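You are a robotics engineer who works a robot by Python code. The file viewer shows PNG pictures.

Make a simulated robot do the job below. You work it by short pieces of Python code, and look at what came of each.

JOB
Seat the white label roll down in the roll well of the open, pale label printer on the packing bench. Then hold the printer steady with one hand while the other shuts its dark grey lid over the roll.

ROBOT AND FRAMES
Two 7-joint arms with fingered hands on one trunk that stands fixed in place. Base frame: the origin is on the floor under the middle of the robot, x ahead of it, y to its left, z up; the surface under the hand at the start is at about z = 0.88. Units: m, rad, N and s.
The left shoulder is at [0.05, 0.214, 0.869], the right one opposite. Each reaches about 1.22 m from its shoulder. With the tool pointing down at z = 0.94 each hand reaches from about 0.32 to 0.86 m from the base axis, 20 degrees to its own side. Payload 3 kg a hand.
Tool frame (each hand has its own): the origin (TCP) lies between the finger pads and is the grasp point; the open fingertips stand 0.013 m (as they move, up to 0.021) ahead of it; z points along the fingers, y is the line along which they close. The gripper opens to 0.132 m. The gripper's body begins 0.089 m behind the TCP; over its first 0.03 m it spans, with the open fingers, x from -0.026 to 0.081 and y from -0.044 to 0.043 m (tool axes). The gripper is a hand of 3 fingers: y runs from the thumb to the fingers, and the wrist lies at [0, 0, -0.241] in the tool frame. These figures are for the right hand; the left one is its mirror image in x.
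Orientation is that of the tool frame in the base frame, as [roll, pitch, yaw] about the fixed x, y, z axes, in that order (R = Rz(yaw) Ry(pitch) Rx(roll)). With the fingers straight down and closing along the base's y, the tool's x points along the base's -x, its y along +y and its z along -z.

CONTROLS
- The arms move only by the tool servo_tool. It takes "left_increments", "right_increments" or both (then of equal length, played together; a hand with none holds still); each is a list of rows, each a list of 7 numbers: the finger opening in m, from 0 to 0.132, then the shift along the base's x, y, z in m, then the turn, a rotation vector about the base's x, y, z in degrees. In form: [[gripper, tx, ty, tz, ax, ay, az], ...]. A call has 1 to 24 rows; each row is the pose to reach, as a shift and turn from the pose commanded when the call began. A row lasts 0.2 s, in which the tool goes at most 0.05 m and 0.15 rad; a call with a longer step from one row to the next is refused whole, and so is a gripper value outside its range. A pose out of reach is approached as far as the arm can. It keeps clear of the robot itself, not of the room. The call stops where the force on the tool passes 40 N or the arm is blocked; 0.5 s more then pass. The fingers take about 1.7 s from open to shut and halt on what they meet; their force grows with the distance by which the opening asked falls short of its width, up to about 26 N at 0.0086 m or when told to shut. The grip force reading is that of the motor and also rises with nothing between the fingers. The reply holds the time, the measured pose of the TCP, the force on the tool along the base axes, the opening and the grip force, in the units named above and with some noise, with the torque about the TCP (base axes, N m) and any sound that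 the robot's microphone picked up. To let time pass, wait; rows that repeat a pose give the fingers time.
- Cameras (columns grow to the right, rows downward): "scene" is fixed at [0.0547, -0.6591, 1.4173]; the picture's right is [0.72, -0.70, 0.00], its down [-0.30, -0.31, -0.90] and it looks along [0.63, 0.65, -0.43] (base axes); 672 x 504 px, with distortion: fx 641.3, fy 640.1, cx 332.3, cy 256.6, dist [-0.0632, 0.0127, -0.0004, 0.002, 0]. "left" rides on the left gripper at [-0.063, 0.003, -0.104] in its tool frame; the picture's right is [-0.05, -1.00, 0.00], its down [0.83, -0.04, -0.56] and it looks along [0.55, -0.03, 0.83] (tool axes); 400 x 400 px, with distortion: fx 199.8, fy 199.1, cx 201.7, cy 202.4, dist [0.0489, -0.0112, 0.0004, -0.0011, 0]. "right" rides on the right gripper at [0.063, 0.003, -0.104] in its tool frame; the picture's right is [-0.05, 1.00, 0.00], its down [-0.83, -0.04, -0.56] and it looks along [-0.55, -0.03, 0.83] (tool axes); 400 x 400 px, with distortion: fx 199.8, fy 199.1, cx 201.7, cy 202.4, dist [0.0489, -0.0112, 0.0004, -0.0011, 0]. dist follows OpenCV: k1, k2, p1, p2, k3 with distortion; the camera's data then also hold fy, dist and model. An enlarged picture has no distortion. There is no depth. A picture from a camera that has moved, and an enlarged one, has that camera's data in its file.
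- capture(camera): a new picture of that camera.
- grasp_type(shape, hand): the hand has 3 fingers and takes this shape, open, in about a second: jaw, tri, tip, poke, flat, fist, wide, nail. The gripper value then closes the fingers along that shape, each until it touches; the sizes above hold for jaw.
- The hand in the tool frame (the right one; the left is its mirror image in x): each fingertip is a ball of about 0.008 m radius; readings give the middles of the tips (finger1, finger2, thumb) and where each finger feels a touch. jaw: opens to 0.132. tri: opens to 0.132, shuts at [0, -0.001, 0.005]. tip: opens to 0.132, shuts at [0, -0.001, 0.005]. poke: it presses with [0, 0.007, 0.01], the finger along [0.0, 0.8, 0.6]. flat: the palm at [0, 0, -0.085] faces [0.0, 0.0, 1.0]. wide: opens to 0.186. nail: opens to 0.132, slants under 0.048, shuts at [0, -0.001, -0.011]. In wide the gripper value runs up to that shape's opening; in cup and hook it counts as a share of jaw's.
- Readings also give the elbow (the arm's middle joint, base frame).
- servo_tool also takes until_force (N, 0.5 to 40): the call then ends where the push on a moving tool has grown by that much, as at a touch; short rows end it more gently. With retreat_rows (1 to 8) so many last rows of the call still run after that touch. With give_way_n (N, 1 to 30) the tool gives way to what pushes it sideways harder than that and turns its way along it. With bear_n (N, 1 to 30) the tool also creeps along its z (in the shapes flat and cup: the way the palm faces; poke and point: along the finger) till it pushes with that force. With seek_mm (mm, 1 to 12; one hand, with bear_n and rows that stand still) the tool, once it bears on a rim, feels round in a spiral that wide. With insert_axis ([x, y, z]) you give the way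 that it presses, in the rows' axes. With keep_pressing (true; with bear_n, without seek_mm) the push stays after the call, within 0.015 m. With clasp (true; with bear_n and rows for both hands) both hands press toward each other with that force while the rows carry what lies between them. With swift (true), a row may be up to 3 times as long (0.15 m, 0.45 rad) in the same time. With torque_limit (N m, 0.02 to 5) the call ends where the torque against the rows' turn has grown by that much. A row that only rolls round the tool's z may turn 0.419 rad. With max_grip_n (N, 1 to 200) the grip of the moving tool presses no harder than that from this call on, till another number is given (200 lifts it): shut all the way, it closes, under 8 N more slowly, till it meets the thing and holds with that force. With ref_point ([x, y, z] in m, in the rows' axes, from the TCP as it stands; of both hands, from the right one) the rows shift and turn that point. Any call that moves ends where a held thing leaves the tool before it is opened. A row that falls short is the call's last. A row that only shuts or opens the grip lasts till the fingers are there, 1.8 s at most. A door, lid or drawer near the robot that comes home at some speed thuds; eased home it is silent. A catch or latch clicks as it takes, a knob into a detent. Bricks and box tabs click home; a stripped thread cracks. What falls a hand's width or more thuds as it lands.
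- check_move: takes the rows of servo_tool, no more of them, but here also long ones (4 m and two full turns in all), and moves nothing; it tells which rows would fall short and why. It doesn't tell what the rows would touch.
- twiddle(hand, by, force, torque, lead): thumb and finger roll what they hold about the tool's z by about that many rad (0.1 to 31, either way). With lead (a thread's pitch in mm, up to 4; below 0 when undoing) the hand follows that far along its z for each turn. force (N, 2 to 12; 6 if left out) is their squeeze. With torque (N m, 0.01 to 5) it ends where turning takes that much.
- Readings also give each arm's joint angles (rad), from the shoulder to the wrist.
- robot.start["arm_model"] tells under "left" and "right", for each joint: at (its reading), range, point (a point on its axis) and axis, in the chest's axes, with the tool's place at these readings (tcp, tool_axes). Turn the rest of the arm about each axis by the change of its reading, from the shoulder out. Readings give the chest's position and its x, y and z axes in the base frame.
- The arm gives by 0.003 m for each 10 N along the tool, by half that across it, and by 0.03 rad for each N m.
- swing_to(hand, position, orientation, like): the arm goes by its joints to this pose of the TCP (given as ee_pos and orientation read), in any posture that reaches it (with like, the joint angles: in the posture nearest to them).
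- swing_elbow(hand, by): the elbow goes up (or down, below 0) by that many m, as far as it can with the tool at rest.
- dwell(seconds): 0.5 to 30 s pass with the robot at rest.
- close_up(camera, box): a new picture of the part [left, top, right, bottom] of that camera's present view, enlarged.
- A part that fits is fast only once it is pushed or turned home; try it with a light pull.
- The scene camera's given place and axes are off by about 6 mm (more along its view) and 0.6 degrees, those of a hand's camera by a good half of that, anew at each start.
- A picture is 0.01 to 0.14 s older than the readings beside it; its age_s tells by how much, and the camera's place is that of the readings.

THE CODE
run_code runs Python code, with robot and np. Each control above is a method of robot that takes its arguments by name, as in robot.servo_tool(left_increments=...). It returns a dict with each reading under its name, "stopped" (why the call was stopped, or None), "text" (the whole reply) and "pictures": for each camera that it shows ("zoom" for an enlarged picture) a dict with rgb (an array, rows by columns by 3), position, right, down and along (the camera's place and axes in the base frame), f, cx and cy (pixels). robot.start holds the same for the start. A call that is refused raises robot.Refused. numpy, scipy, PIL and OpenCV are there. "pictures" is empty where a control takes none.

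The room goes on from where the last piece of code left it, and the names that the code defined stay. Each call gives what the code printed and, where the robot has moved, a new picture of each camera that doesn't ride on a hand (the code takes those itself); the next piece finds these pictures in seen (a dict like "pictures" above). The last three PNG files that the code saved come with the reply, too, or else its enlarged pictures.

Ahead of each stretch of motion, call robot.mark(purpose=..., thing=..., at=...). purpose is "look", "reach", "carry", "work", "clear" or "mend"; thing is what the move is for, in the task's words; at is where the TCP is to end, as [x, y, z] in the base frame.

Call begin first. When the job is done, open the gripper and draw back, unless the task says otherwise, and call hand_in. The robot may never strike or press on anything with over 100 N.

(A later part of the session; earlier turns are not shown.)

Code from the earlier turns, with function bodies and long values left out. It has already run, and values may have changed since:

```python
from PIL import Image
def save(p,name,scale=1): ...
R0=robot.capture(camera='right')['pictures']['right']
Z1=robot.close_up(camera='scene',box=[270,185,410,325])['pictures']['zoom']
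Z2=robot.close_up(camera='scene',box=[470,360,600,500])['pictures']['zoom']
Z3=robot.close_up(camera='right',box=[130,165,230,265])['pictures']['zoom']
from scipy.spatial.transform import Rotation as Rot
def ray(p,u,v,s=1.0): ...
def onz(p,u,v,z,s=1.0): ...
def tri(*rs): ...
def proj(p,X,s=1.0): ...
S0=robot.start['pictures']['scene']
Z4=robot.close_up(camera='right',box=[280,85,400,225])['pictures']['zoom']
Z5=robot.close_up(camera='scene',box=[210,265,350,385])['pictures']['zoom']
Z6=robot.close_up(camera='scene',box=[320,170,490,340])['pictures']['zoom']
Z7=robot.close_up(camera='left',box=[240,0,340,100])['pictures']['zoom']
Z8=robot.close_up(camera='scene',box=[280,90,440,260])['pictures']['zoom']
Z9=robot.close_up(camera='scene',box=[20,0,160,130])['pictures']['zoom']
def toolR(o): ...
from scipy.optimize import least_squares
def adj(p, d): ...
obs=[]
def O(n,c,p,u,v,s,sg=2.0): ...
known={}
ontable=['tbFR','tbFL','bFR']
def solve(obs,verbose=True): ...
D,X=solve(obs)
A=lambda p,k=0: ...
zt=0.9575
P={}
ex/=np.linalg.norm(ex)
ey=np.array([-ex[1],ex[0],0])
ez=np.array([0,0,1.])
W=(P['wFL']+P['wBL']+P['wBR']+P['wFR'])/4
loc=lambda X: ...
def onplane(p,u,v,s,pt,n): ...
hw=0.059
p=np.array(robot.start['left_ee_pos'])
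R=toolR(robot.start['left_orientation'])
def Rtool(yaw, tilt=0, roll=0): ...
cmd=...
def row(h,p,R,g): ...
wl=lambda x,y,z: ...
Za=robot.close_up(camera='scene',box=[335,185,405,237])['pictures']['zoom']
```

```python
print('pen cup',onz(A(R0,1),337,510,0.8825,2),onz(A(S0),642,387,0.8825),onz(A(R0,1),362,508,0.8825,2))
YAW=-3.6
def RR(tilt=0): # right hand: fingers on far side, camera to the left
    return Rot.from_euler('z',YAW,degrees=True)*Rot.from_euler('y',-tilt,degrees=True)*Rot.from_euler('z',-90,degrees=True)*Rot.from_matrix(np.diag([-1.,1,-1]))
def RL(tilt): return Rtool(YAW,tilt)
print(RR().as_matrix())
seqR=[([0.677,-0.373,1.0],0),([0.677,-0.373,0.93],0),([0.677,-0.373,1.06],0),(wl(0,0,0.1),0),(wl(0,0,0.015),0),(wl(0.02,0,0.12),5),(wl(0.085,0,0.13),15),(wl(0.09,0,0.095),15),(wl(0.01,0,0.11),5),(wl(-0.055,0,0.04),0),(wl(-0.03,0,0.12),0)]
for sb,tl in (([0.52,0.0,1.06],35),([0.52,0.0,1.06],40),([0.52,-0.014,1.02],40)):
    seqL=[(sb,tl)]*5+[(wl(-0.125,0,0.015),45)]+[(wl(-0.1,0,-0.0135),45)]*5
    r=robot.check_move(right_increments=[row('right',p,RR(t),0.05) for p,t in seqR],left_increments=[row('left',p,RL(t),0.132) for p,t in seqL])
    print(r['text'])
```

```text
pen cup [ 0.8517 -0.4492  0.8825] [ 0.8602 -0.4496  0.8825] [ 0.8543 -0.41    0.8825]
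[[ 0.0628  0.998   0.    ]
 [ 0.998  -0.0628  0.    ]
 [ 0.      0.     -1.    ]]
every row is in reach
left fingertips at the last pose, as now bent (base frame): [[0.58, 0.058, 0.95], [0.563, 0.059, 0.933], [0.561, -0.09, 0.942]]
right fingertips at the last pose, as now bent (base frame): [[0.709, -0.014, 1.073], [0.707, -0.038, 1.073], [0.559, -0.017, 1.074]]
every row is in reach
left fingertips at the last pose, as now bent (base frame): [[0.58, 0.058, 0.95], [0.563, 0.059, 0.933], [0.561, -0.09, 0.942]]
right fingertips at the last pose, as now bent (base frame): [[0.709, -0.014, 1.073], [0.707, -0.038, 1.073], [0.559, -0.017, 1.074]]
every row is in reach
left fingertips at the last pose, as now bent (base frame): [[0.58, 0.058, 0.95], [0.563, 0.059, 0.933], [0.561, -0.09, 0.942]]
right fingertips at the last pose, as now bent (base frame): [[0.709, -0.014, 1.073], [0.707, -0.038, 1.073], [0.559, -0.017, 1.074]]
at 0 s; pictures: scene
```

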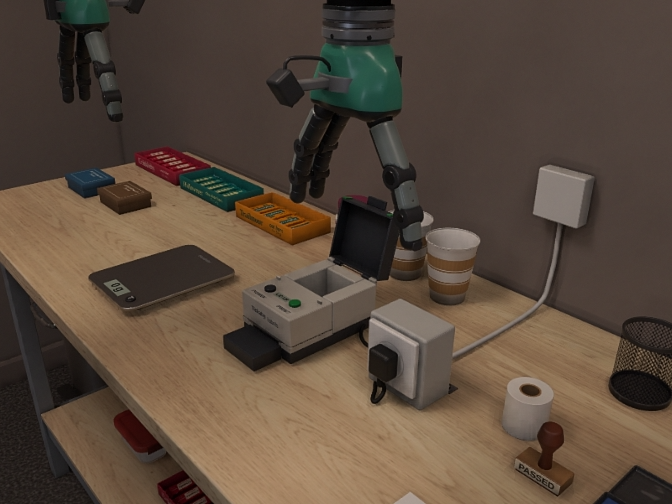

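```python
from scipy.spatial.transform import Slerp
from math import comb
def ease(n,a=0.3):
    t=np.linspace(0,1,2001);v=np.minimum(1,np.minimum(t,1-t)/a);v=np.sin(v*np.pi/2)**2*0.9+0.1*(v>0)
    s=np.cumsum(v);s=(s-s[0])/(s[-1]-s[0]);return np.interp(np.arange(1,n+1)/n,t,s)
def bez(pts,s):
    pts=np.array(pts,float);k=len(pts)-1
    t=np.linspace(0,1,501);C=sum(comb(k,i)*((1-t)**(k-i)*t**i)[:,None]*pts[i] for i in range(k+1))
    L=np.r_[0,np.cumsum(np.linalg.norm(np.diff(C,axis=0),axis=1))]
    if L[-1]<1e-9: return np.repeat(pts[:1],len(s),0)
    return np.stack([np.interp(s*L[-1],L,C[:,j]) for j in range(3)],1)
def path(h,pts,R=None,g=None,n=10,a=0.3):
    p0,R0_,g0=cmd[h];R=R0_ if R is None else R;g=g0 if g is None else g
    s=ease(n,a);ps=bez([p0]+list(pts),s);Rs=Slerp([0,1],Rot.concatenate([R0_,R]))(np.clip(s,0,1))
    return [(ps[i],Rs[i],g0+(g-g0)*s[i]) for i in range(n)]
last={}
def go(right=None,left=None,check=False,**kw):
    a={}
    for h,pp in(('right',right),('left',left)):
        if pp: a[h+'_increments']=[row(h,*q) for q in pp]
    if check: return robot.check_move(**a)['text']
    r=robot.servo_tool(**a,**kw)
    for h,pp in(('right',right),('left',left)):
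        if pp:
            if r['stopped'] or kw.get('bear_n') or kw.get('give_way_n'):
                cmd[h]=[np.array(r[h+'_ee_pos']),pp[-1][1] if np.linalg.norm((pp[-1][1]*Rot.from_euler('xyz',r[h+'_orientation']).inv()).as_rotvec())<0.015 else Rot.from_euler('xyz',r[h+'_orientation']),pp[-1][2]]
            else: cmd[h]=[np.array(pp[-1][0]),pp[-1][1],pp[-1][2]]
    last.clear();last.update(r)
    print(r['text']);return r
def steps(h,pp):
    q=[tuple(cmd[h])]+pp
    return max(np.linalg.norm(q[i+1][0]-q[i][0]) for i in range(len(pp))),max((q[i+1][1]*q[i][1].inv()).magnitude() for i in range(len(pp)))
pr=path('right',[[0.66,-0.366,1.14],[0.6765,-0.373,0.985]],RR(),0.085,n=15,a=0.25)
pl=path('left',[[0.51,-0.005,1.06]],RL(38),0.132,n=15,a=0.25)
print(steps('right',pr),steps('left',pl));t=go(pr,pl,check=True);print(t)
if t.startswith('every'):
    robot.mark(purpose='reach',thing='white label roll',at=[0.6765,-0.373,0.931])
    r=go(pr,pl)
    R1=robot.capture(camera='right')['pictures']['right'];L1=robot.capture(camera='left')['pictures']['left']
    save(R1,'R1.png',2);save(L1,'L1.png',2)
```

```text
(np.float64(0.029935355947912922), 0.1301620490045751) (np.float64(0.02226007370367928), 0.05725061791990995)
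every row is in reach
left fingertips at the last pose, as now bent (base frame): [[0.526, 0.07, 1.064], [0.508, 0.071, 1.05], [0.507, -0.079, 1.058]]
right fingertips at the last pose, as now bent (base frame): [[0.752, -0.366, 0.98], [0.75, -0.39, 0.98], [0.602, -0.369, 0.981]]
time_s: 3.5
left_ee_pos: [0.5076, -0.0035, 1.0608]
left_orientation: [3.137, 0.662, 3.076]
left_contact_force: [0.7, 0.0, -0.2]
left_ft_torque: [-0.04, -0.01, 0.02]
left_gripper_width: 0.1316
left_grasp_force: 0.2
left_shape: jaw
left_fingertips: [[-0.0117, 0.0743, 0.0043], [0.0117, 0.074, 0.0048], [0.0003, -0.0753, 0.0042]]
left_joint angles: [-0.562, -0.03, -0.257, 0.559, 0.361, 0.147, 1.888]
left_elbow: [0.1233, 0.0496, 1.4157]
right_ee_pos: [0.6768, -0.3747, 0.9867]
right_orientation: [-3.141, -0.001, 1.511]
right_contact_force: [-0.4, 0.3, -0.2]
right_ft_torque: [0.03, 0.02, 0.02]
right_gripper_width: 0.0827
right_grasp_force: 0.0
right_shape: jaw
right_fingertips: [[0.0125, 0.0493, 0.0048], [-0.0121, 0.0489, 0.0049], [0.0005, -0.0501, 0.0044]]
right_joint angles: [0.351, 0.237, -0.073, 0.237, 0.11, 0.494, -0.208]
right_elbow: [0.4467, -0.3097, 1.3483]
left joints allow a turn about the tool's z of: [5.934, -1.571]
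right joints allow a turn about the tool's z of: [3.142, -2.793]
chest position: [0.0001, 0.0005, 0.9535]
chest axes: [[1.0, 0.0, 0.0], [0.0, 1.0, 0.0], [0.0, 0.0, 1.0]]
at 4 s; pictures: scene, R1.png, L1.png
```

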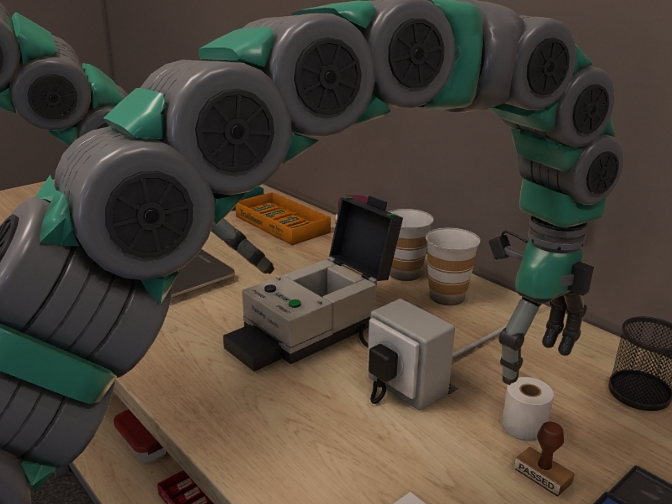

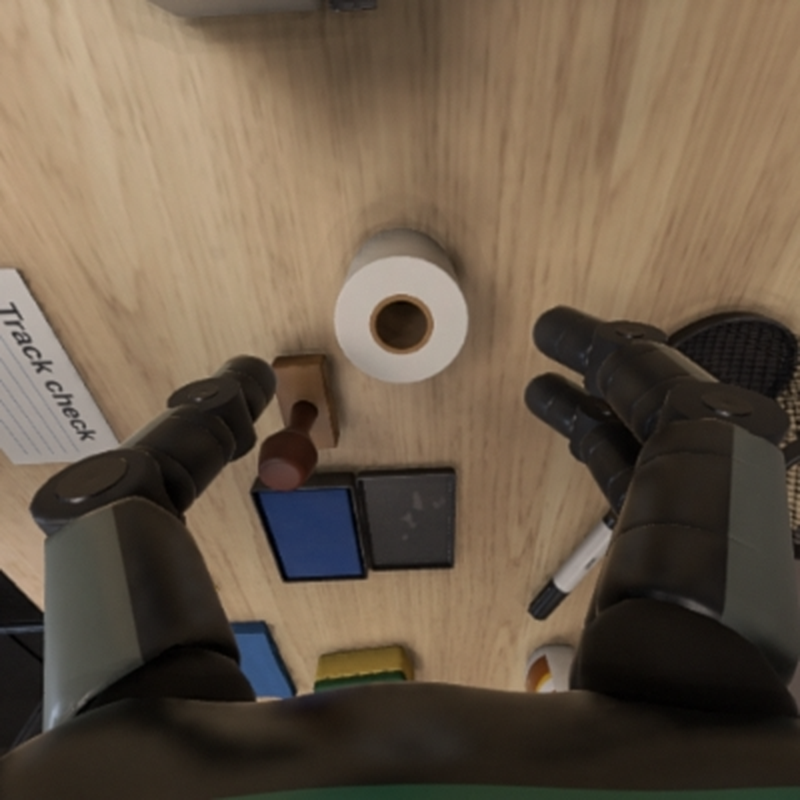

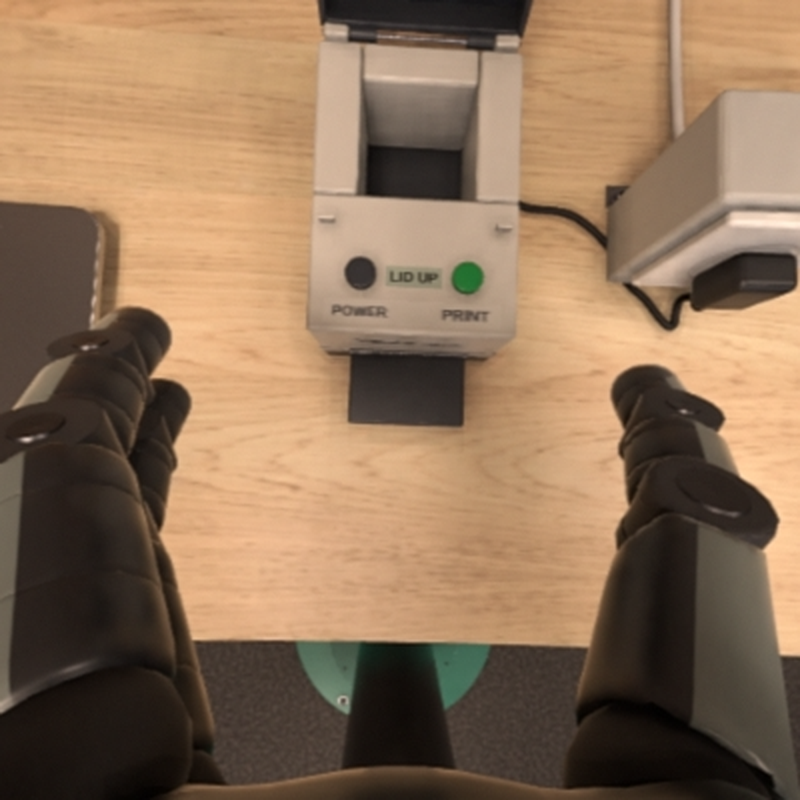

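```python
Zb=robot.close_up(camera='left',box=[125,5,295,175])['pictures']['zoom']; save(Zb,'Zb.png',2.5)
Zc=robot.close_up(camera='right',box=[120,100,260,240])['pictures']['zoom']; save(Zc,'Zc.png',2)
Zd=robot.close_up(camera='scene',box=[470,320,620,450])['pictures']['zoom']; save(Zd,'Zd.png',1.5)
st1=dict(last)
```

```text
at 4 s; pictures: Zb.png, Zc.png, Zd.png
```

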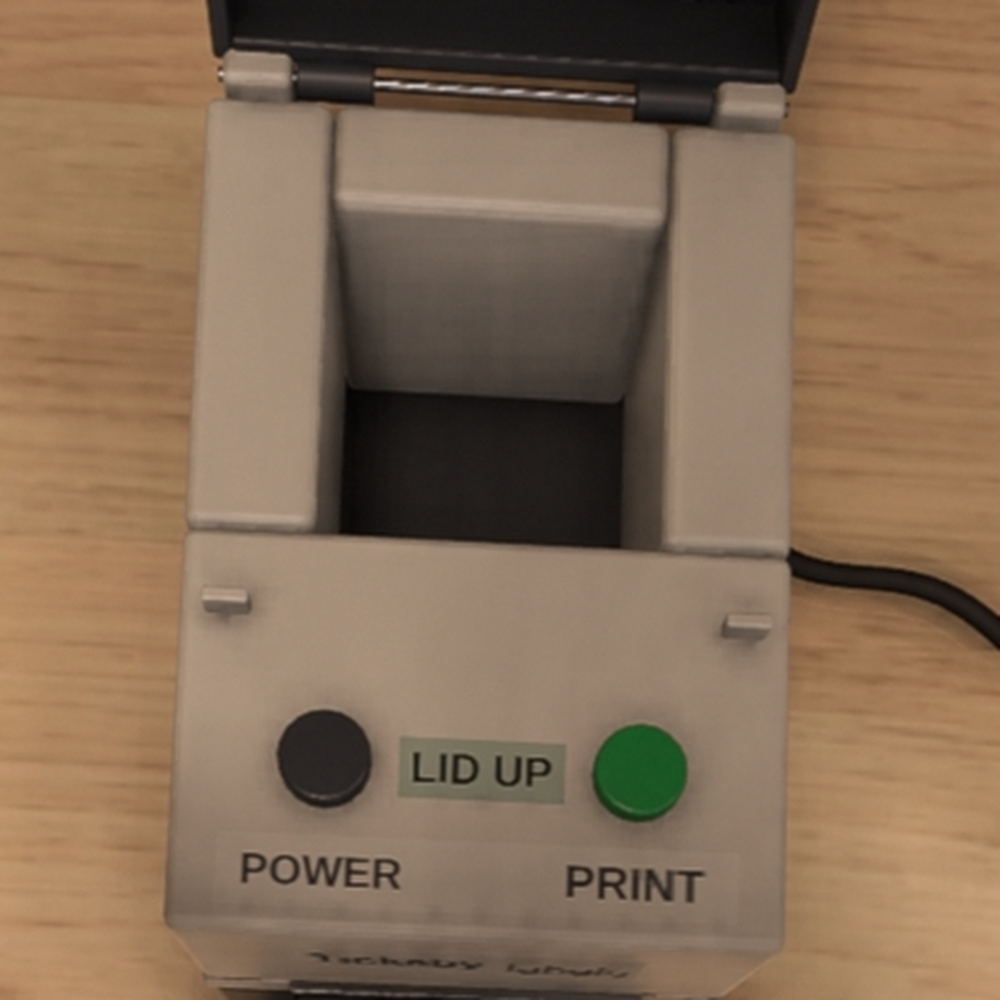

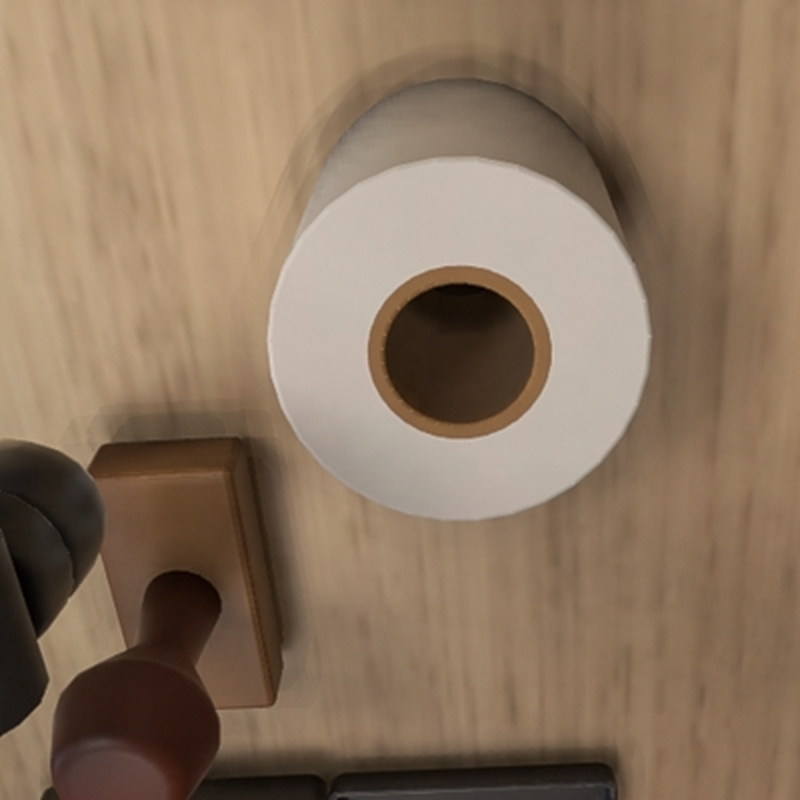

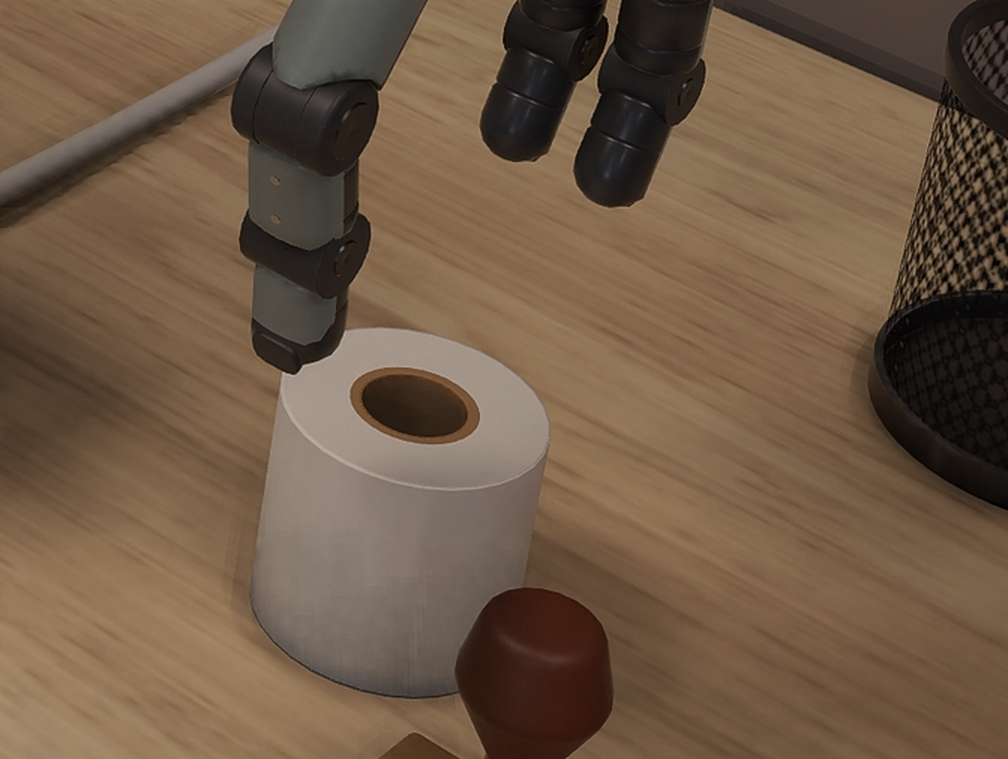

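```python
def adj(p,d):
    B=np.array([p['right'],p['down'],p['along']]).T
    q=dict(p);R=Rot.from_rotvec(B@d[3:6]).as_matrix()
    q['position']=np.array(p['position'])+B@d[:3]
    for k in('right','down','along'): q[k]=R@np.array(p[k])
    return q
O('roll','r',Zc,460,351,2,3)
O('st2','r',Zc,100,478,2,8) if False else None
O('pw','l',Zb,324,754,2.5,3);O('tabL','l',Zb,226,594,2.5,4)
O('pr','l',Zb,640,769,2.5,3);O('pr','s',Z5,599,235,1.5,2)
O('tabR','l',Zb,747,619,2.5,4);O('tabR','s',Z5,755,224,1.5,3)
O('FL','l',Zb,166,922,2.5,5);O('FR','l',Zb,782,946,2.5,5)
O('wBL','l',Zb,333,206,2.5,5);O('wBL','s',Z1,437,451,1.5,3)
O('wBR','l',Zb,667,220,2.5,5);O('wBR','s',Z1,590,531,1.5,4)
O('hR','l',Zb,787,111,2.5,4);O('hR','s',Z1,699,526,1.5,3)
O('tFL','l',L1,349,423,2,2);O('tFR','l',L1,463,426,2,2)
p=np.array(st1['right_ee_pos']);R=toolR(st1['right_orientation'])
for i,(t,uv) in enumerate(zip(st1['right_fingertips'],[(519,124),(612,169),(302,327)])):
    known['rb%d'%i]=p+R@np.array(t);O('rb%d'%i,'s',Zd,*uv,1.5,8);print(proj(A(Zd) if False else Zd,known['rb%d'%i],1.5))
for i,uv in enumerate([(558,331),(549,396),(248,381)]):
    O('rb%d'%i,'r',R1,*uv,2,4);print(proj(R1,known['rb%d'%i],2))
D,X=solve(obs)
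A=lambda p,k=0: adj(p,D[k])
zt=(X['FL'][2]+X['FR'][2]+X['wBL'][2]+X['wBR'][2])/4;print('zt',zt)
for n,(u,v) in dict(wBL=(333,206),wBR=(667,220),wFL=(314,533),wFR=(665,549),FL=(164,922),FR=(784,946),bBL=(209,100),bBR=(795,133)).items():
    P[n]=onz(A(Zb,2),u,v,zt,2.5);print(n,P[n],loc(P[n]))
for z in(0.895,0.9,0.905): print('floor',z,loc(onz(A(Zb,2),346,388,z,2.5)),loc(onz(A(Zb,2),625,402,z,2.5)))
zr=X['roll'][2]
pts=np.array([onz(A(Zc,1),u,v,zr,2) for u,v in((268,340),(651,340),(460,157),(460,521))]);print(pts,np.linalg.norm(pts[0]-pts[1]),np.linalg.norm(pts[2]-pts[3]))
for z in (0.88,0.8825,0.885):print(z,onz(A(Zc,1),462,79,z,2))
```

```text
[540.5014 112.6603]
[641.3826 161.0046]
[320.6093 311.3118]
[572.3361 338.5748]
[556.8773 408.7522]
[242.5867 389.498 ]
cost 11.498352925421862 table 0.8827789438920085
[[-0.0023 -0.0024  0.0006]
 [ 0.0013  0.0028 -0.0042]
 [ 0.001  -0.0028  0.0007]] [[-0.1669  0.4068 -0.4452]
 [-0.0678 -0.0738  0.1997]
 [-0.1242 -0.0955  0.1041]]
FL [0.558  0.046  0.9551]
FR [ 0.5509 -0.0723  0.9566]
bFR [ 0.5515 -0.0719  0.8829]
hR [ 0.7203 -0.0798  0.9592]
pr [ 0.5841 -0.0447  0.9618]
pw [0.5876 0.015  0.9618]
roll [ 0.677  -0.3756  0.9373]
st1 [ 0.5963 -0.4658  0.8994]
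st2 [ 0.5997 -0.408   0.8989]
tFL [0.5063 0.0292 0.9047]
tFR [ 0.5017 -0.0489  0.9056]
tabL [0.6187 0.0327 0.9627]
tabR [ 0.6131 -0.0663  0.9622]
tbFL [0.5061 0.0296 0.8827]
tbFR [ 0.5018 -0.0492  0.8828]
wBL [0.704  0.0116 0.9553]
wBR [ 0.7005 -0.0556  0.9554]
zt 0.9555886177396558
wBL [0.7033 0.0117 0.9556] [ 0.0375  0.0374 -0.0019]
wBR [ 0.7003 -0.0555  0.9556] [ 0.0389 -0.0299 -0.0019]
wFL [0.6349 0.0166 0.9556] [-0.031   0.0378 -0.0019]
wFR [ 0.6311 -0.0525  0.9556] [-0.0303 -0.0314 -0.0019]
FL [0.5578 0.0463 0.9556] [-0.1099  0.0625 -0.0019]
FR [ 0.5511 -0.0726  0.9556] [-0.1088 -0.0567 -0.0019]
bBL [0.726  0.0362 0.9556] [ 0.0586  0.0634 -0.0019]
bBR [ 0.7191 -0.0825  0.9556] [ 0.0595 -0.0555 -0.0019]
floor 0.895 [ 0.0445  0.0389 -0.0625] [ 0.0451 -0.0317 -0.0625]
floor 0.9 [ 0.0408  0.0384 -0.0575] [ 0.0414 -0.0309 -0.0575]
floor 0.905 [ 0.0371  0.0379 -0.0525] [ 0.0377 -0.0302 -0.0525]
[[ 0.6498 -0.3709  0.9373]
 [ 0.7046 -0.3772  0.9373]
 [ 0.6802 -0.3488  0.9373]
 [ 0.6737 -0.404   0.9373]] 0.05513991522356897 0.055610012532108996
0.88 [ 0.6801 -0.3494  0.88  ]
0.8825 [ 0.6802 -0.349   0.8825]
0.885 [ 0.6803 -0.3485  0.885 ]
at 4 s; pictures: none, as the robot has not moved
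```

```python
W=(P['wFL']+P['wBL']+P['wBR']+P['wFR'])/4
ex=(P['bBR']-P['FR'])+(P['bBL']-P['FL']);ex/=np.linalg.norm(ex);ey=np.array([-ex[1],ex[0],0]);print(W,np.degrees(np.arctan2(ex[1],ex[0])))
robot.mark(purpose='reach',thing='white label roll',at=[0.6763,-0.374,0.932])
pr=path('right',[[0.6763,-0.374,0.932]],RR(),0.072,n=5,a=0.4)
pr+= [(pr[-1][0],pr[-1][1],0.0)]
r=go(pr,max_grip_n=12)
R2=robot.capture(camera='right')['pictures']['right'];save(R2,'R2.png',2)
Ze=robot.close_up(camera='scene',box=[470,340,620,470])['pictures']['zoom']; save(Ze,'Ze.png',1.5)
```

```text
[ 0.6674 -0.0199  0.9556] -3.39481378433234
time_s: 6.3
left_ee_pos: [0.5093, -0.0045, 1.062]
left_orientation: [3.137, 0.665, 3.075]
left_contact_force: [0.0, -0.4, 0.0]
left_ft_torque: [0.02, -0.01, -0.01]
left_gripper_width: 0.1316
left_grasp_force: 0.0
left_shape: jaw
left_fingertips: [[-0.0117, 0.0743, 0.0043], [0.0117, 0.074, 0.0048], [0.0003, -0.0753, 0.0042]]
left_joint angles: [-0.56, -0.03, -0.257, 0.559, 0.361, 0.147, 1.888]
left_elbow: [0.1252, 0.0516, 1.4147]
right_ee_pos: [0.6763, -0.3749, 0.9315]
right_orientation: [-3.14, 0.001, 1.513]
right_contact_force: [-0.5, -0.7, 0.0]
right_ft_torque: [0.01, -0.01, 0.0]
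right_gripper_width: 0.0495
right_grasp_force: 11.9
right_shape: jaw
right_fingertips: [[0.012, 0.0325, 0.0051], [-0.0122, 0.0319, 0.0054], [0.0004, -0.0332, 0.0035]]
right_touch: [[0.0104, 0.0261, 0.0055], [-0.0102, 0.0269, 0.0049], [0.0001, -0.0268, 0.0036]]
right_joint angles: [0.344, 0.246, -0.073, 0.269, 0.11, 0.442, -0.215]
right_elbow: [0.4571, -0.3118, 1.3242]
right joints allow a turn about the tool's z of: [3.142, -2.793]
chest position: [0.0001, 0.0005, 0.9535]
chest axes: [[1.0, 0.0, 0.0], [0.0, 1.0, 0.0], [0.0, 0.0, 1.0]]
at 6 s; pictures: scene, R2.png, Ze.png
```

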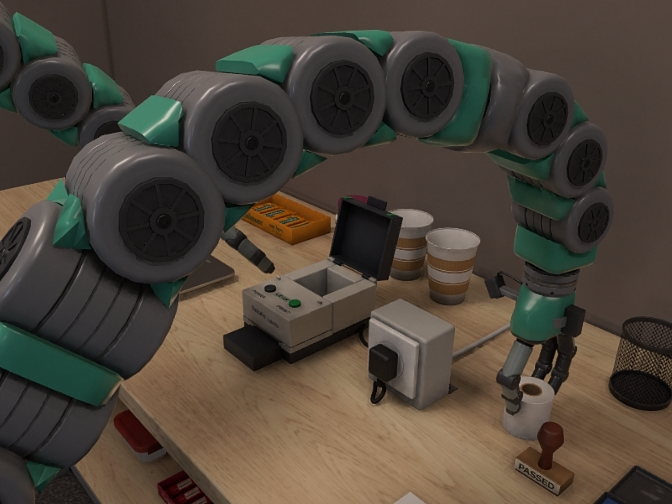

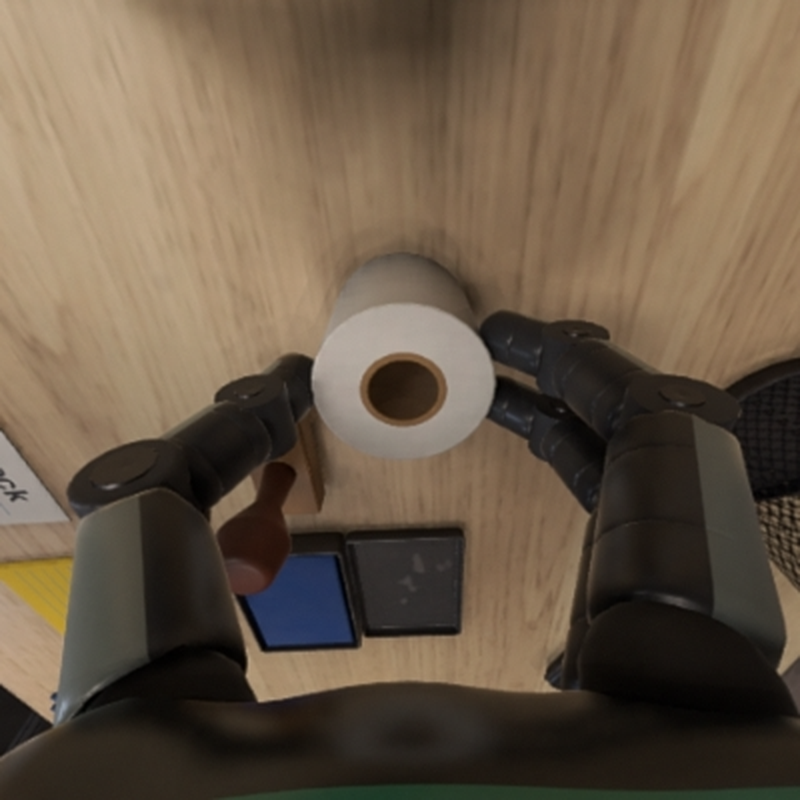

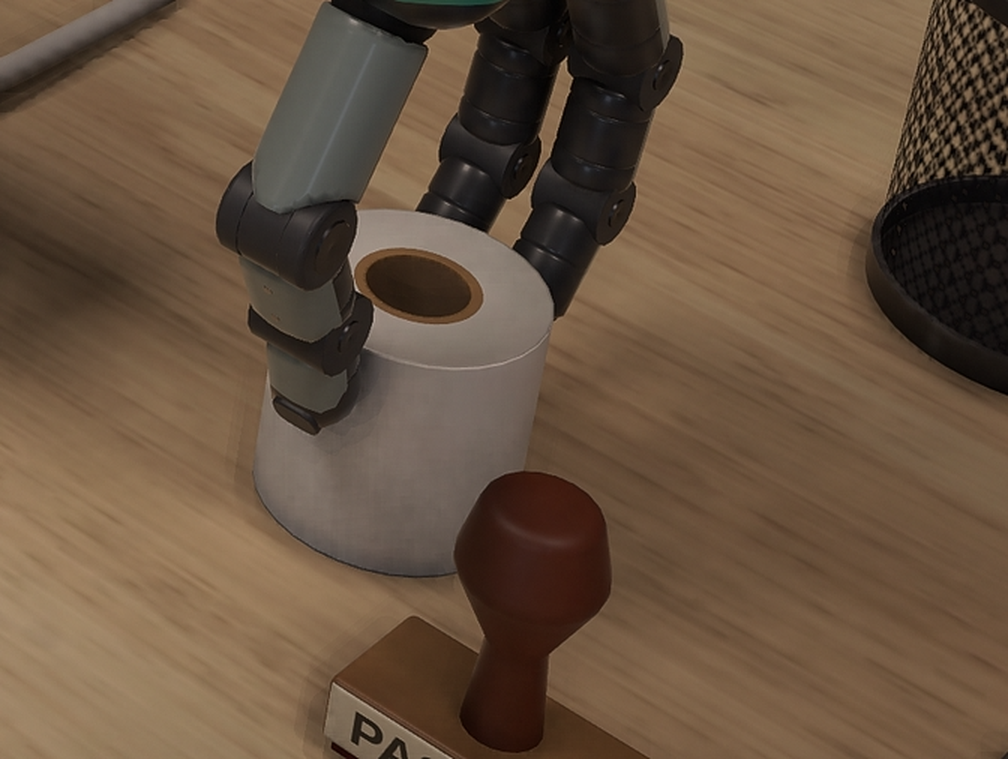

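```python
pr=path('right',[[0.6763,-0.374,1.12],[0.672,-0.33,1.09],[0.667,-0.02,1.11],[0.667,-0.02,1.02]],RR(),0.0,n=18,a=0.25)
for q in pr: print(q[0])
ok=all(q[0][2]-0.049>0.986+0.012 for q in pr if -0.305<q[0][1]<-0.13)
t=go(pr,check=True);print(ok,steps('right',pr),t)
if ok and t.startswith('every'):
    robot.mark(purpose='carry',thing='white label roll',at=[0.667,-0.02,0.971])
    r=go(pr)
    R3=robot.capture(camera='right')['pictures']['right'];save(R3,'R3.png',2)
    Zf=robot.close_up(camera='left',box=[125,0,295,170])['pictures']['zoom']; save(Zf,'Zf.png',2.5)
    Zg=robot.close_up(camera='scene',box=[250,185,410,325])['pictures']['zoom']; save(Zg,'Zg.png',1.5)
```

```text
[ 0.6763 -0.374   0.9368]
[ 0.6763 -0.3739  0.9483]
[ 0.6762 -0.373   0.9703]
[ 0.676  -0.3696  1.0012]
[ 0.6755 -0.3594  1.0344]
[ 0.6746 -0.3379  1.0616]
[ 0.6735 -0.307   1.0777]
[ 0.6725 -0.273   1.0856]
[ 0.6716 -0.2382  1.0887]
[ 0.6707 -0.2032  1.0889]
[ 0.6699 -0.1683  1.0869]
[ 0.6691 -0.1335  1.0827]
[ 0.6684 -0.0992  1.0761]
[ 0.6678 -0.0659  1.066 ]
[ 0.6673 -0.0385  1.0516]
[ 0.6671 -0.0239  1.0355]
[ 0.667  -0.0203  1.0247]
[ 0.667 -0.02   1.02 ]
True (np.float64(0.03499356606607217), 2.2204460492503126e-16) every row is in reach
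right fingertips at the last pose, as now bent (base frame): [[0.701, -0.01, 1.015], [0.699, -0.034, 1.015], [0.634, -0.018, 1.016]]
time_s: 10.4
left_ee_pos: [0.5092, -0.0044, 1.062]
left_orientation: [3.137, 0.665, 3.075]
left_contact_force: [-1.0, 0.0, -0.5]
left_ft_torque: [-0.01, -0.05, -0.01]
left_gripper_width: 0.1316
left_grasp_force: 0.0
left_shape: jaw
left_fingertips: [[-0.0117, 0.0743, 0.0043], [0.0117, 0.074, 0.0048], [0.0003, -0.0753, 0.0042]]
left_joint angles: [-0.56, -0.03, -0.257, 0.559, 0.361, 0.147, 1.888]
left_elbow: [0.1252, 0.0516, 1.4147]
right_ee_pos: [0.6666, -0.0202, 1.02]
right_orientation: [-3.14, 0.001, 1.513]
right_contact_force: [-0.1, 1.1, -0.7]
right_ft_torque: [0.0, 0.02, 0.01]
right_gripper_width: 0.0489
right_grasp_force: 11.9
right_shape: jaw
right_fingertips: [[0.0122, 0.0313, 0.0042], [-0.0122, 0.0319, 0.0054], [0.0004, -0.0332, 0.0035]]
right_touch: [[0.0099, 0.0257, 0.0051], [-0.0096, 0.0267, 0.0044], [0.0, -0.0272, 0.0039]]
right_joint angles: [0.016, 0.23, -0.209, 0.194, 0.319, 0.541, 0.339]
right_elbow: [0.4264, -0.0878, 1.3551]
right joints allow a turn about the tool's z of: [2.618, -3.316]
chest position: [0.0001, 0.0005, 0.9535]
chest axes: [[1.0, 0.0, 0.0], [0.0, 1.0, 0.0], [0.0, 0.0, 1.0]]
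at 10 s; pictures: scene, R3.png, Zf.png, Zg.png
```

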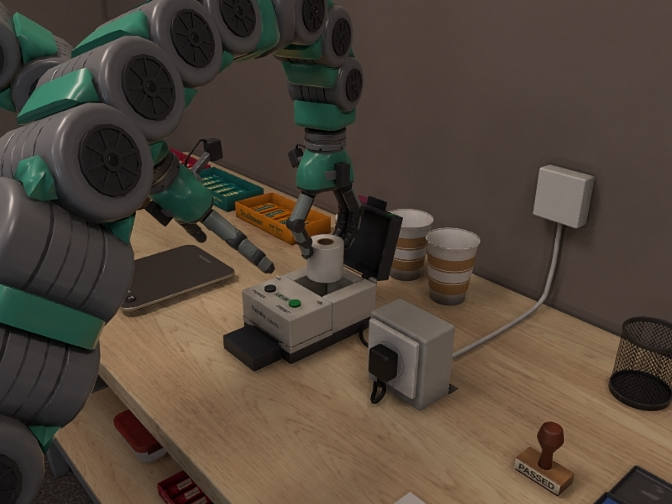

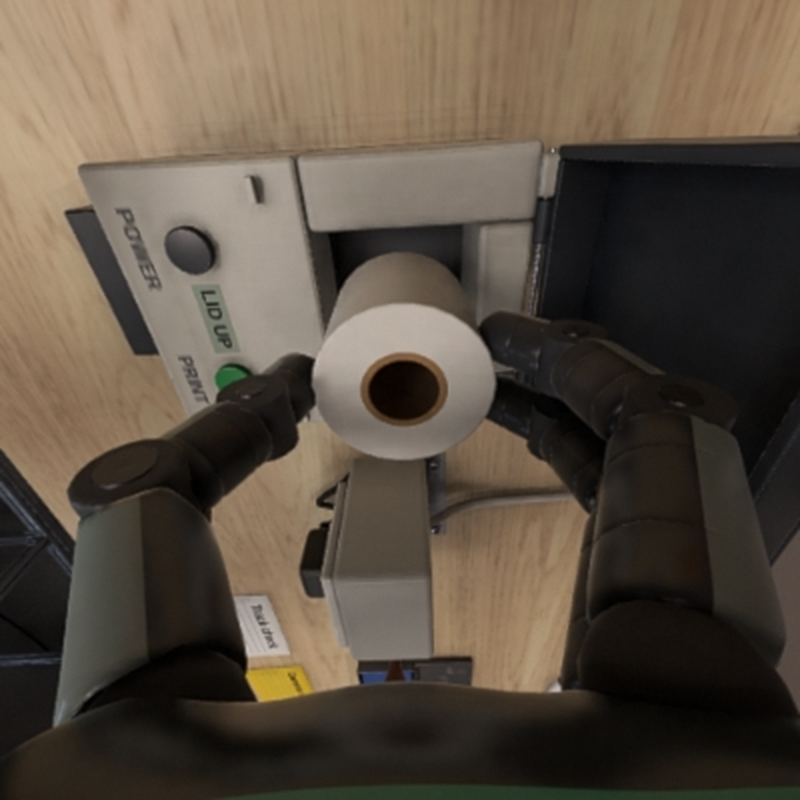

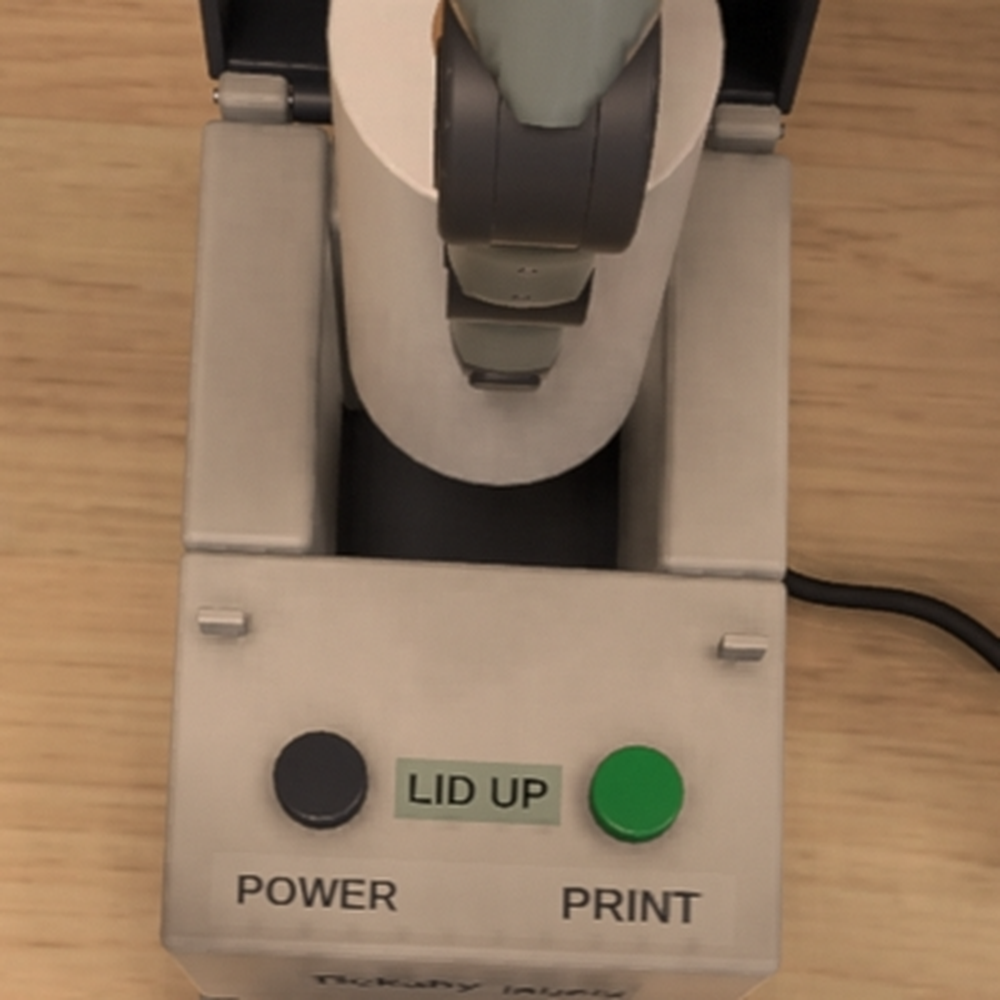

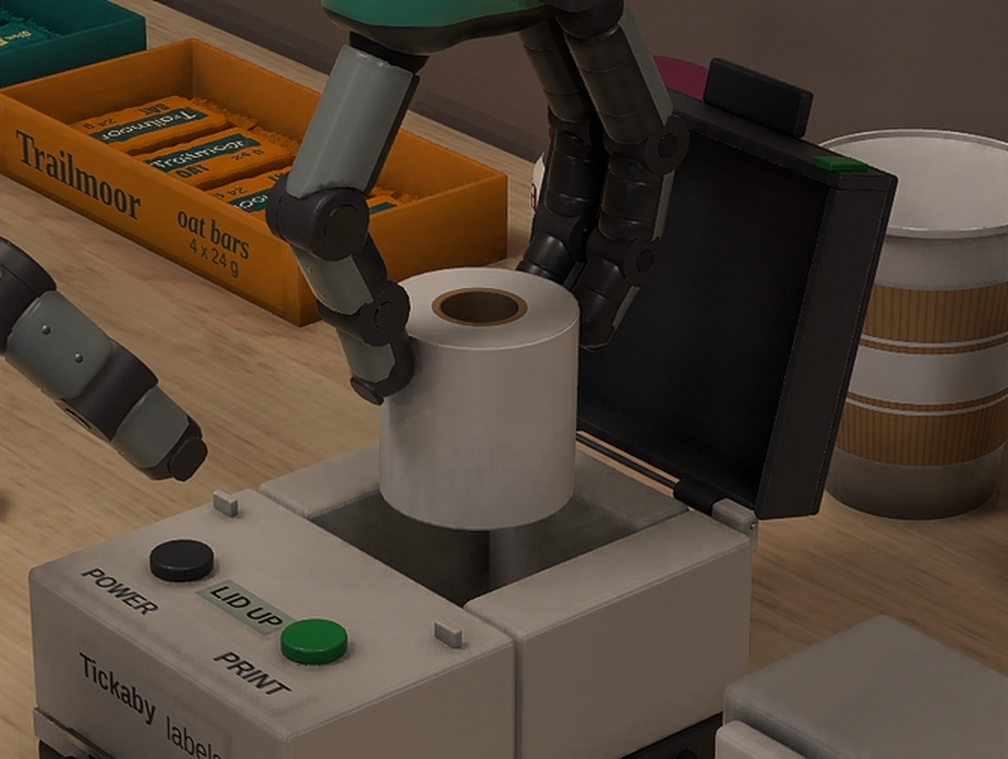

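```python
print('roll top R',loc(onz(A(R3,1),403,389,1.0245,2)))
print('roll tri',tri(ray(A(R3,1),403,389,2),ray(A(Zg),479,306,1.5)))
for n,(u,v) in dict(wFL=(311,232),wBL=(479,222),FL=(79,164),bBL=(543,141)).items(): print(n,loc(onz(A(R3,1),u,v,W[2],2)))
print('pw',tri(ray(A(R3,1),187,249,2),ray(A(Zf,2),320,776,2.5)),X['pw'])
print('roll bottom from L',[loc(onz(A(Zf,2),u,v,0.971,2.5)) for u,v in((500,485),(351,370),(643,385))])
for n,(u,v) in dict(wFL=(311,554),wFR=(661,570)).items(): print(n,loc(onz(A(Zf,2),u,v,W[2],2.5)))
print('roll bottom from R',loc(onz(A(R3,1),403,253,0.971,2)))
for n,(u,v,y) in dict(hingeR=(753,526,-hw),lidRimBotR=(757,517,-hw),lidTopBotR=(818,514,-hw),lidRimTopR=(838,187,-hw),lidOutTopR=(897,176,-hw),tabLtop=(715,59,0.021),tabRtop=(805,94,-0.021),tabRtopb=(813,92,-0.021),tabRbot=(797,136,-0.021),tabLbot=(704,100,0.021)).items():
    print(n,loc(onplane(A(Zg),u,v,1.5,W+ey*y,ey)))
print('hinge L from R',loc(onplane(A(R3,1),553,151,2,W+ey*hw,ey)))
```

```text
roll top R [ 0.0005 -0.0007  0.0689]
roll tri (array([ 0.6679, -0.0206,  1.0248]), [0.000122510591282294, 0.00012251059128246544])
wFL [-0.0349  0.0335  0.    ]
wBL [0.0326 0.0336 0.    ]
FL [-0.1143  0.0596  0.    ]
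bBL [0.054  0.0587 0.    ]
pw (array([0.587 , 0.0156, 0.9637]), [8.712389869167706e-05, 8.712389869168717e-05]) [0.5876 0.015  0.9618]
roll bottom from L [array([-0.0287, -0.0009,  0.0154]), array([-0.0078,  0.0274,  0.0154]), array([-0.0078, -0.0269,  0.0154])]
wFL [-0.0343  0.0351  0.    ]
wFR [-0.0342 -0.034   0.    ]
roll bottom from R [0.0019 0.0272 0.0154]
hingeR [ 0.0541 -0.059   0.0053]
lidRimBotR [ 0.0556 -0.059   0.0077]
lidTopBotR [ 0.0809 -0.059   0.0003]
lidRimTopR [ 0.0819 -0.059   0.1024]
lidOutTopR [ 0.106  -0.059   0.0995]
tabLtop [0.1112 0.021  0.1109]
tabRtop [ 0.1066 -0.021   0.113 ]
tabRtopb [ 0.1099 -0.021   0.1129]
tabRbot [ 0.1041 -0.021   0.1007]
tabLbot [0.1072 0.021  0.0988]
hinge L from R [0.0353 0.059  0.0738]
at 10 s; pictures: none, as the robot has not moved
```

```python
robot.mark(purpose='carry',thing='white label roll',at=[0.6668,-0.0197,0.970])
pr=path('right',[[0.6668,-0.0197,0.970]],RR(),0.0,n=10,a=0.2)
r=go(pr,until_force=5)
Zg2=robot.close_up(camera='scene',box=[250,205,410,345])['pictures']['zoom']; save(Zg2,'Zg.png',1.5)
R4=robot.capture(camera='right')['pictures']['right'];save(R4,'R4.png',2)
```

```text
time_s: 13.4
left_ee_pos: [0.5092, -0.0045, 1.062]
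left_orientation: [3.137, 0.665, 3.075]
left_contact_force: [0.7, 1.0, 0.0]
left_ft_torque: [0.05, 0.0, -0.02]
left_gripper_width: 0.1316
left_grasp_force: 0.0
left_shape: jaw
left_fingertips: [[-0.0117, 0.0743, 0.0043], [0.0117, 0.074, 0.0048], [0.0003, -0.0753, 0.0042]]
left_joint angles: [-0.56, -0.03, -0.257, 0.559, 0.361, 0.147, 1.888]
left_elbow: [0.1252, 0.0516, 1.4147]
right_ee_pos: [0.6682, -0.0201, 0.9725]
right_orientation: [3.141, 0.001, 1.513]
right_contact_force: [0.1, -0.5, 0.3]
right_ft_torque: [0.0, -0.02, -0.01]
right_gripper_width: 0.0485
right_grasp_force: 12.1
right_shape: jaw
right_fingertips: [[0.0122, 0.0313, 0.0042], [-0.0122, 0.0319, 0.0054], [0.0004, -0.0332, 0.0035]]
right_touch: [[0.0101, 0.0267, 0.0047], [-0.0107, 0.0272, 0.0073], [-0.0004, -0.0274, 0.005]]
right_joint angles: [0.002, 0.236, -0.218, 0.229, 0.328, 0.492, 0.318]
right_elbow: [0.4332, -0.0793, 1.3342]
right joints allow a turn about the tool's z of: [2.618, -3.316]
chest position: [0.0001, 0.0005, 0.9535]
chest axes: [[1.0, 0.0, 0.0], [0.0, 1.0, 0.0], [0.0, 0.0, 1.0]]
stopped in row 10 (right hand): the force on the tool changed by as much as was asked; the commanded pose now lies on the row's line, as far along as the tool got
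at 13 s; pictures: scene, Zg.png, R4.png
```

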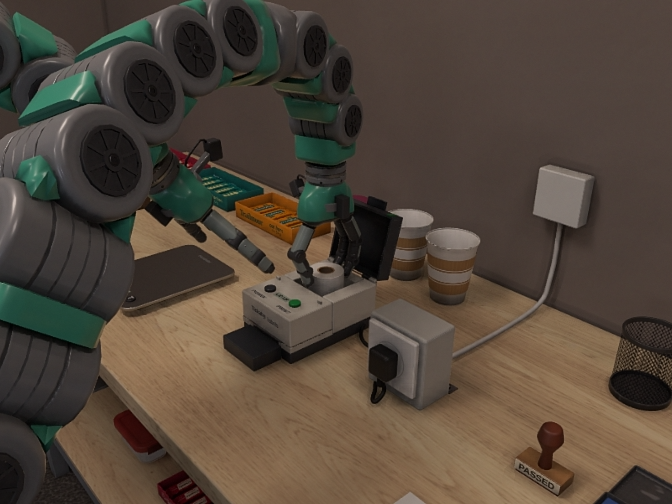

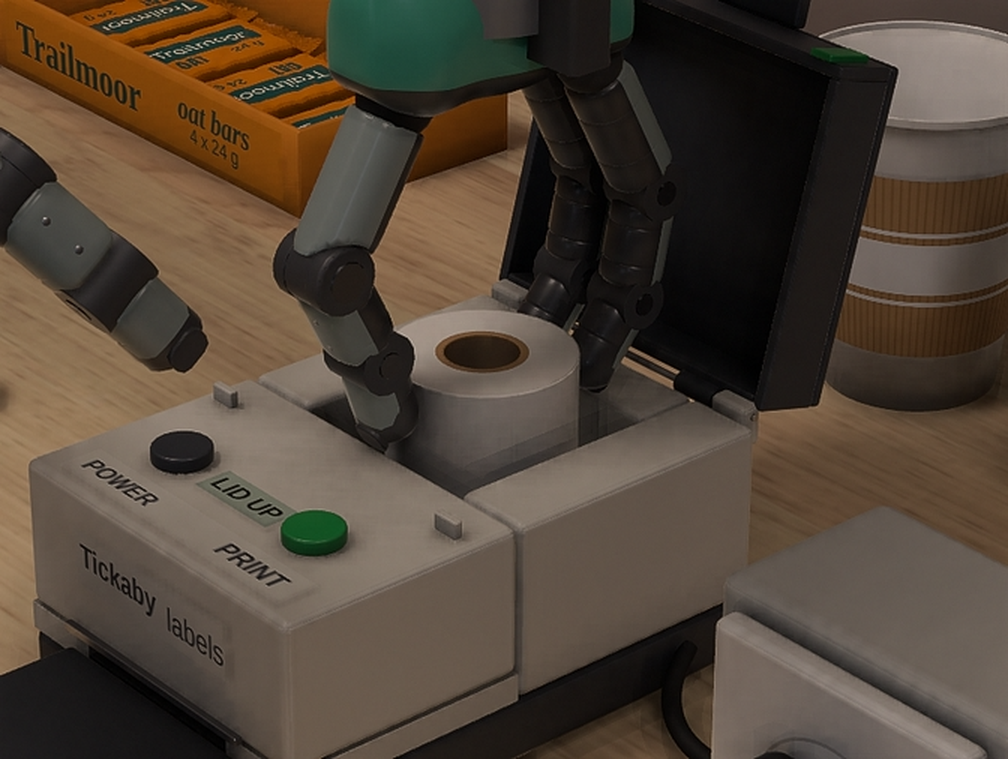

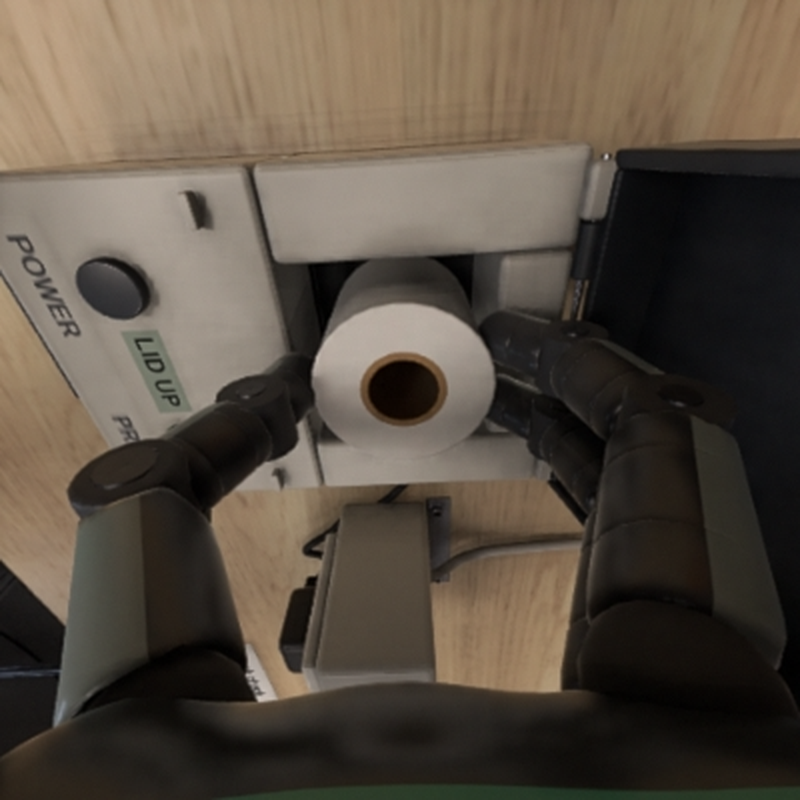

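```python
robot.mark(purpose='clear',thing='white label roll',at=[0.6675,-0.020,0.9735])
p=cmd['right'][0]+np.array([-0.0005,0,0.001])
r=go([(p,RR(),0.056),(p,RR(),0.063)])
Zg3=robot.close_up(camera='scene',box=[250,205,410,345])['pictures']['zoom']; save(Zg3,'Zg.png',1.5)
R5=robot.capture(camera='right')['pictures']['right'];save(R5,'R5.png',2)
```

```text
time_s: 14.7
left_ee_pos: [0.5092, -0.0044, 1.062]
left_orientation: [3.137, 0.665, 3.075]
left_contact_force: [0.2, 0.3, 0.8]
left_ft_torque: [-0.01, -0.01, -0.01]
left_gripper_width: 0.1316
left_grasp_force: 0.0
left_shape: jaw
left_fingertips: [[-0.0117, 0.0743, 0.0043], [0.0117, 0.074, 0.0048], [0.0003, -0.0753, 0.0042]]
left_joint angles: [-0.56, -0.03, -0.257, 0.559, 0.361, 0.147, 1.888]
left_elbow: [0.1252, 0.0516, 1.4147]
right_ee_pos: [0.6678, -0.02, 0.9721]
right_orientation: [-3.14, 0.001, 1.513]
right_contact_force: [0.5, -0.4, -0.1]
right_ft_torque: [-0.02, -0.02, -0.03]
right_gripper_width: 0.062
right_grasp_force: 0.0
right_shape: jaw
right_fingertips: [[0.011, 0.0387, 0.005], [-0.0123, 0.0394, 0.0048], [-0.0006, -0.0405, 0.0046]]
right_joint angles: [0.002, 0.234, -0.218, 0.229, 0.328, 0.494, 0.318]
right_elbow: [0.4356, -0.0851, 1.3366]
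right joints allow a turn about the tool's z of: [2.618, -3.316]
chest position: [0.0001, 0.0005, 0.9535]
chest axes: [[1.0, 0.0, 0.0], [0.0, 1.0, 0.0], [0.0, 0.0, 1.0]]
at 15 s; pictures: scene, Zg.png, R5.png
```

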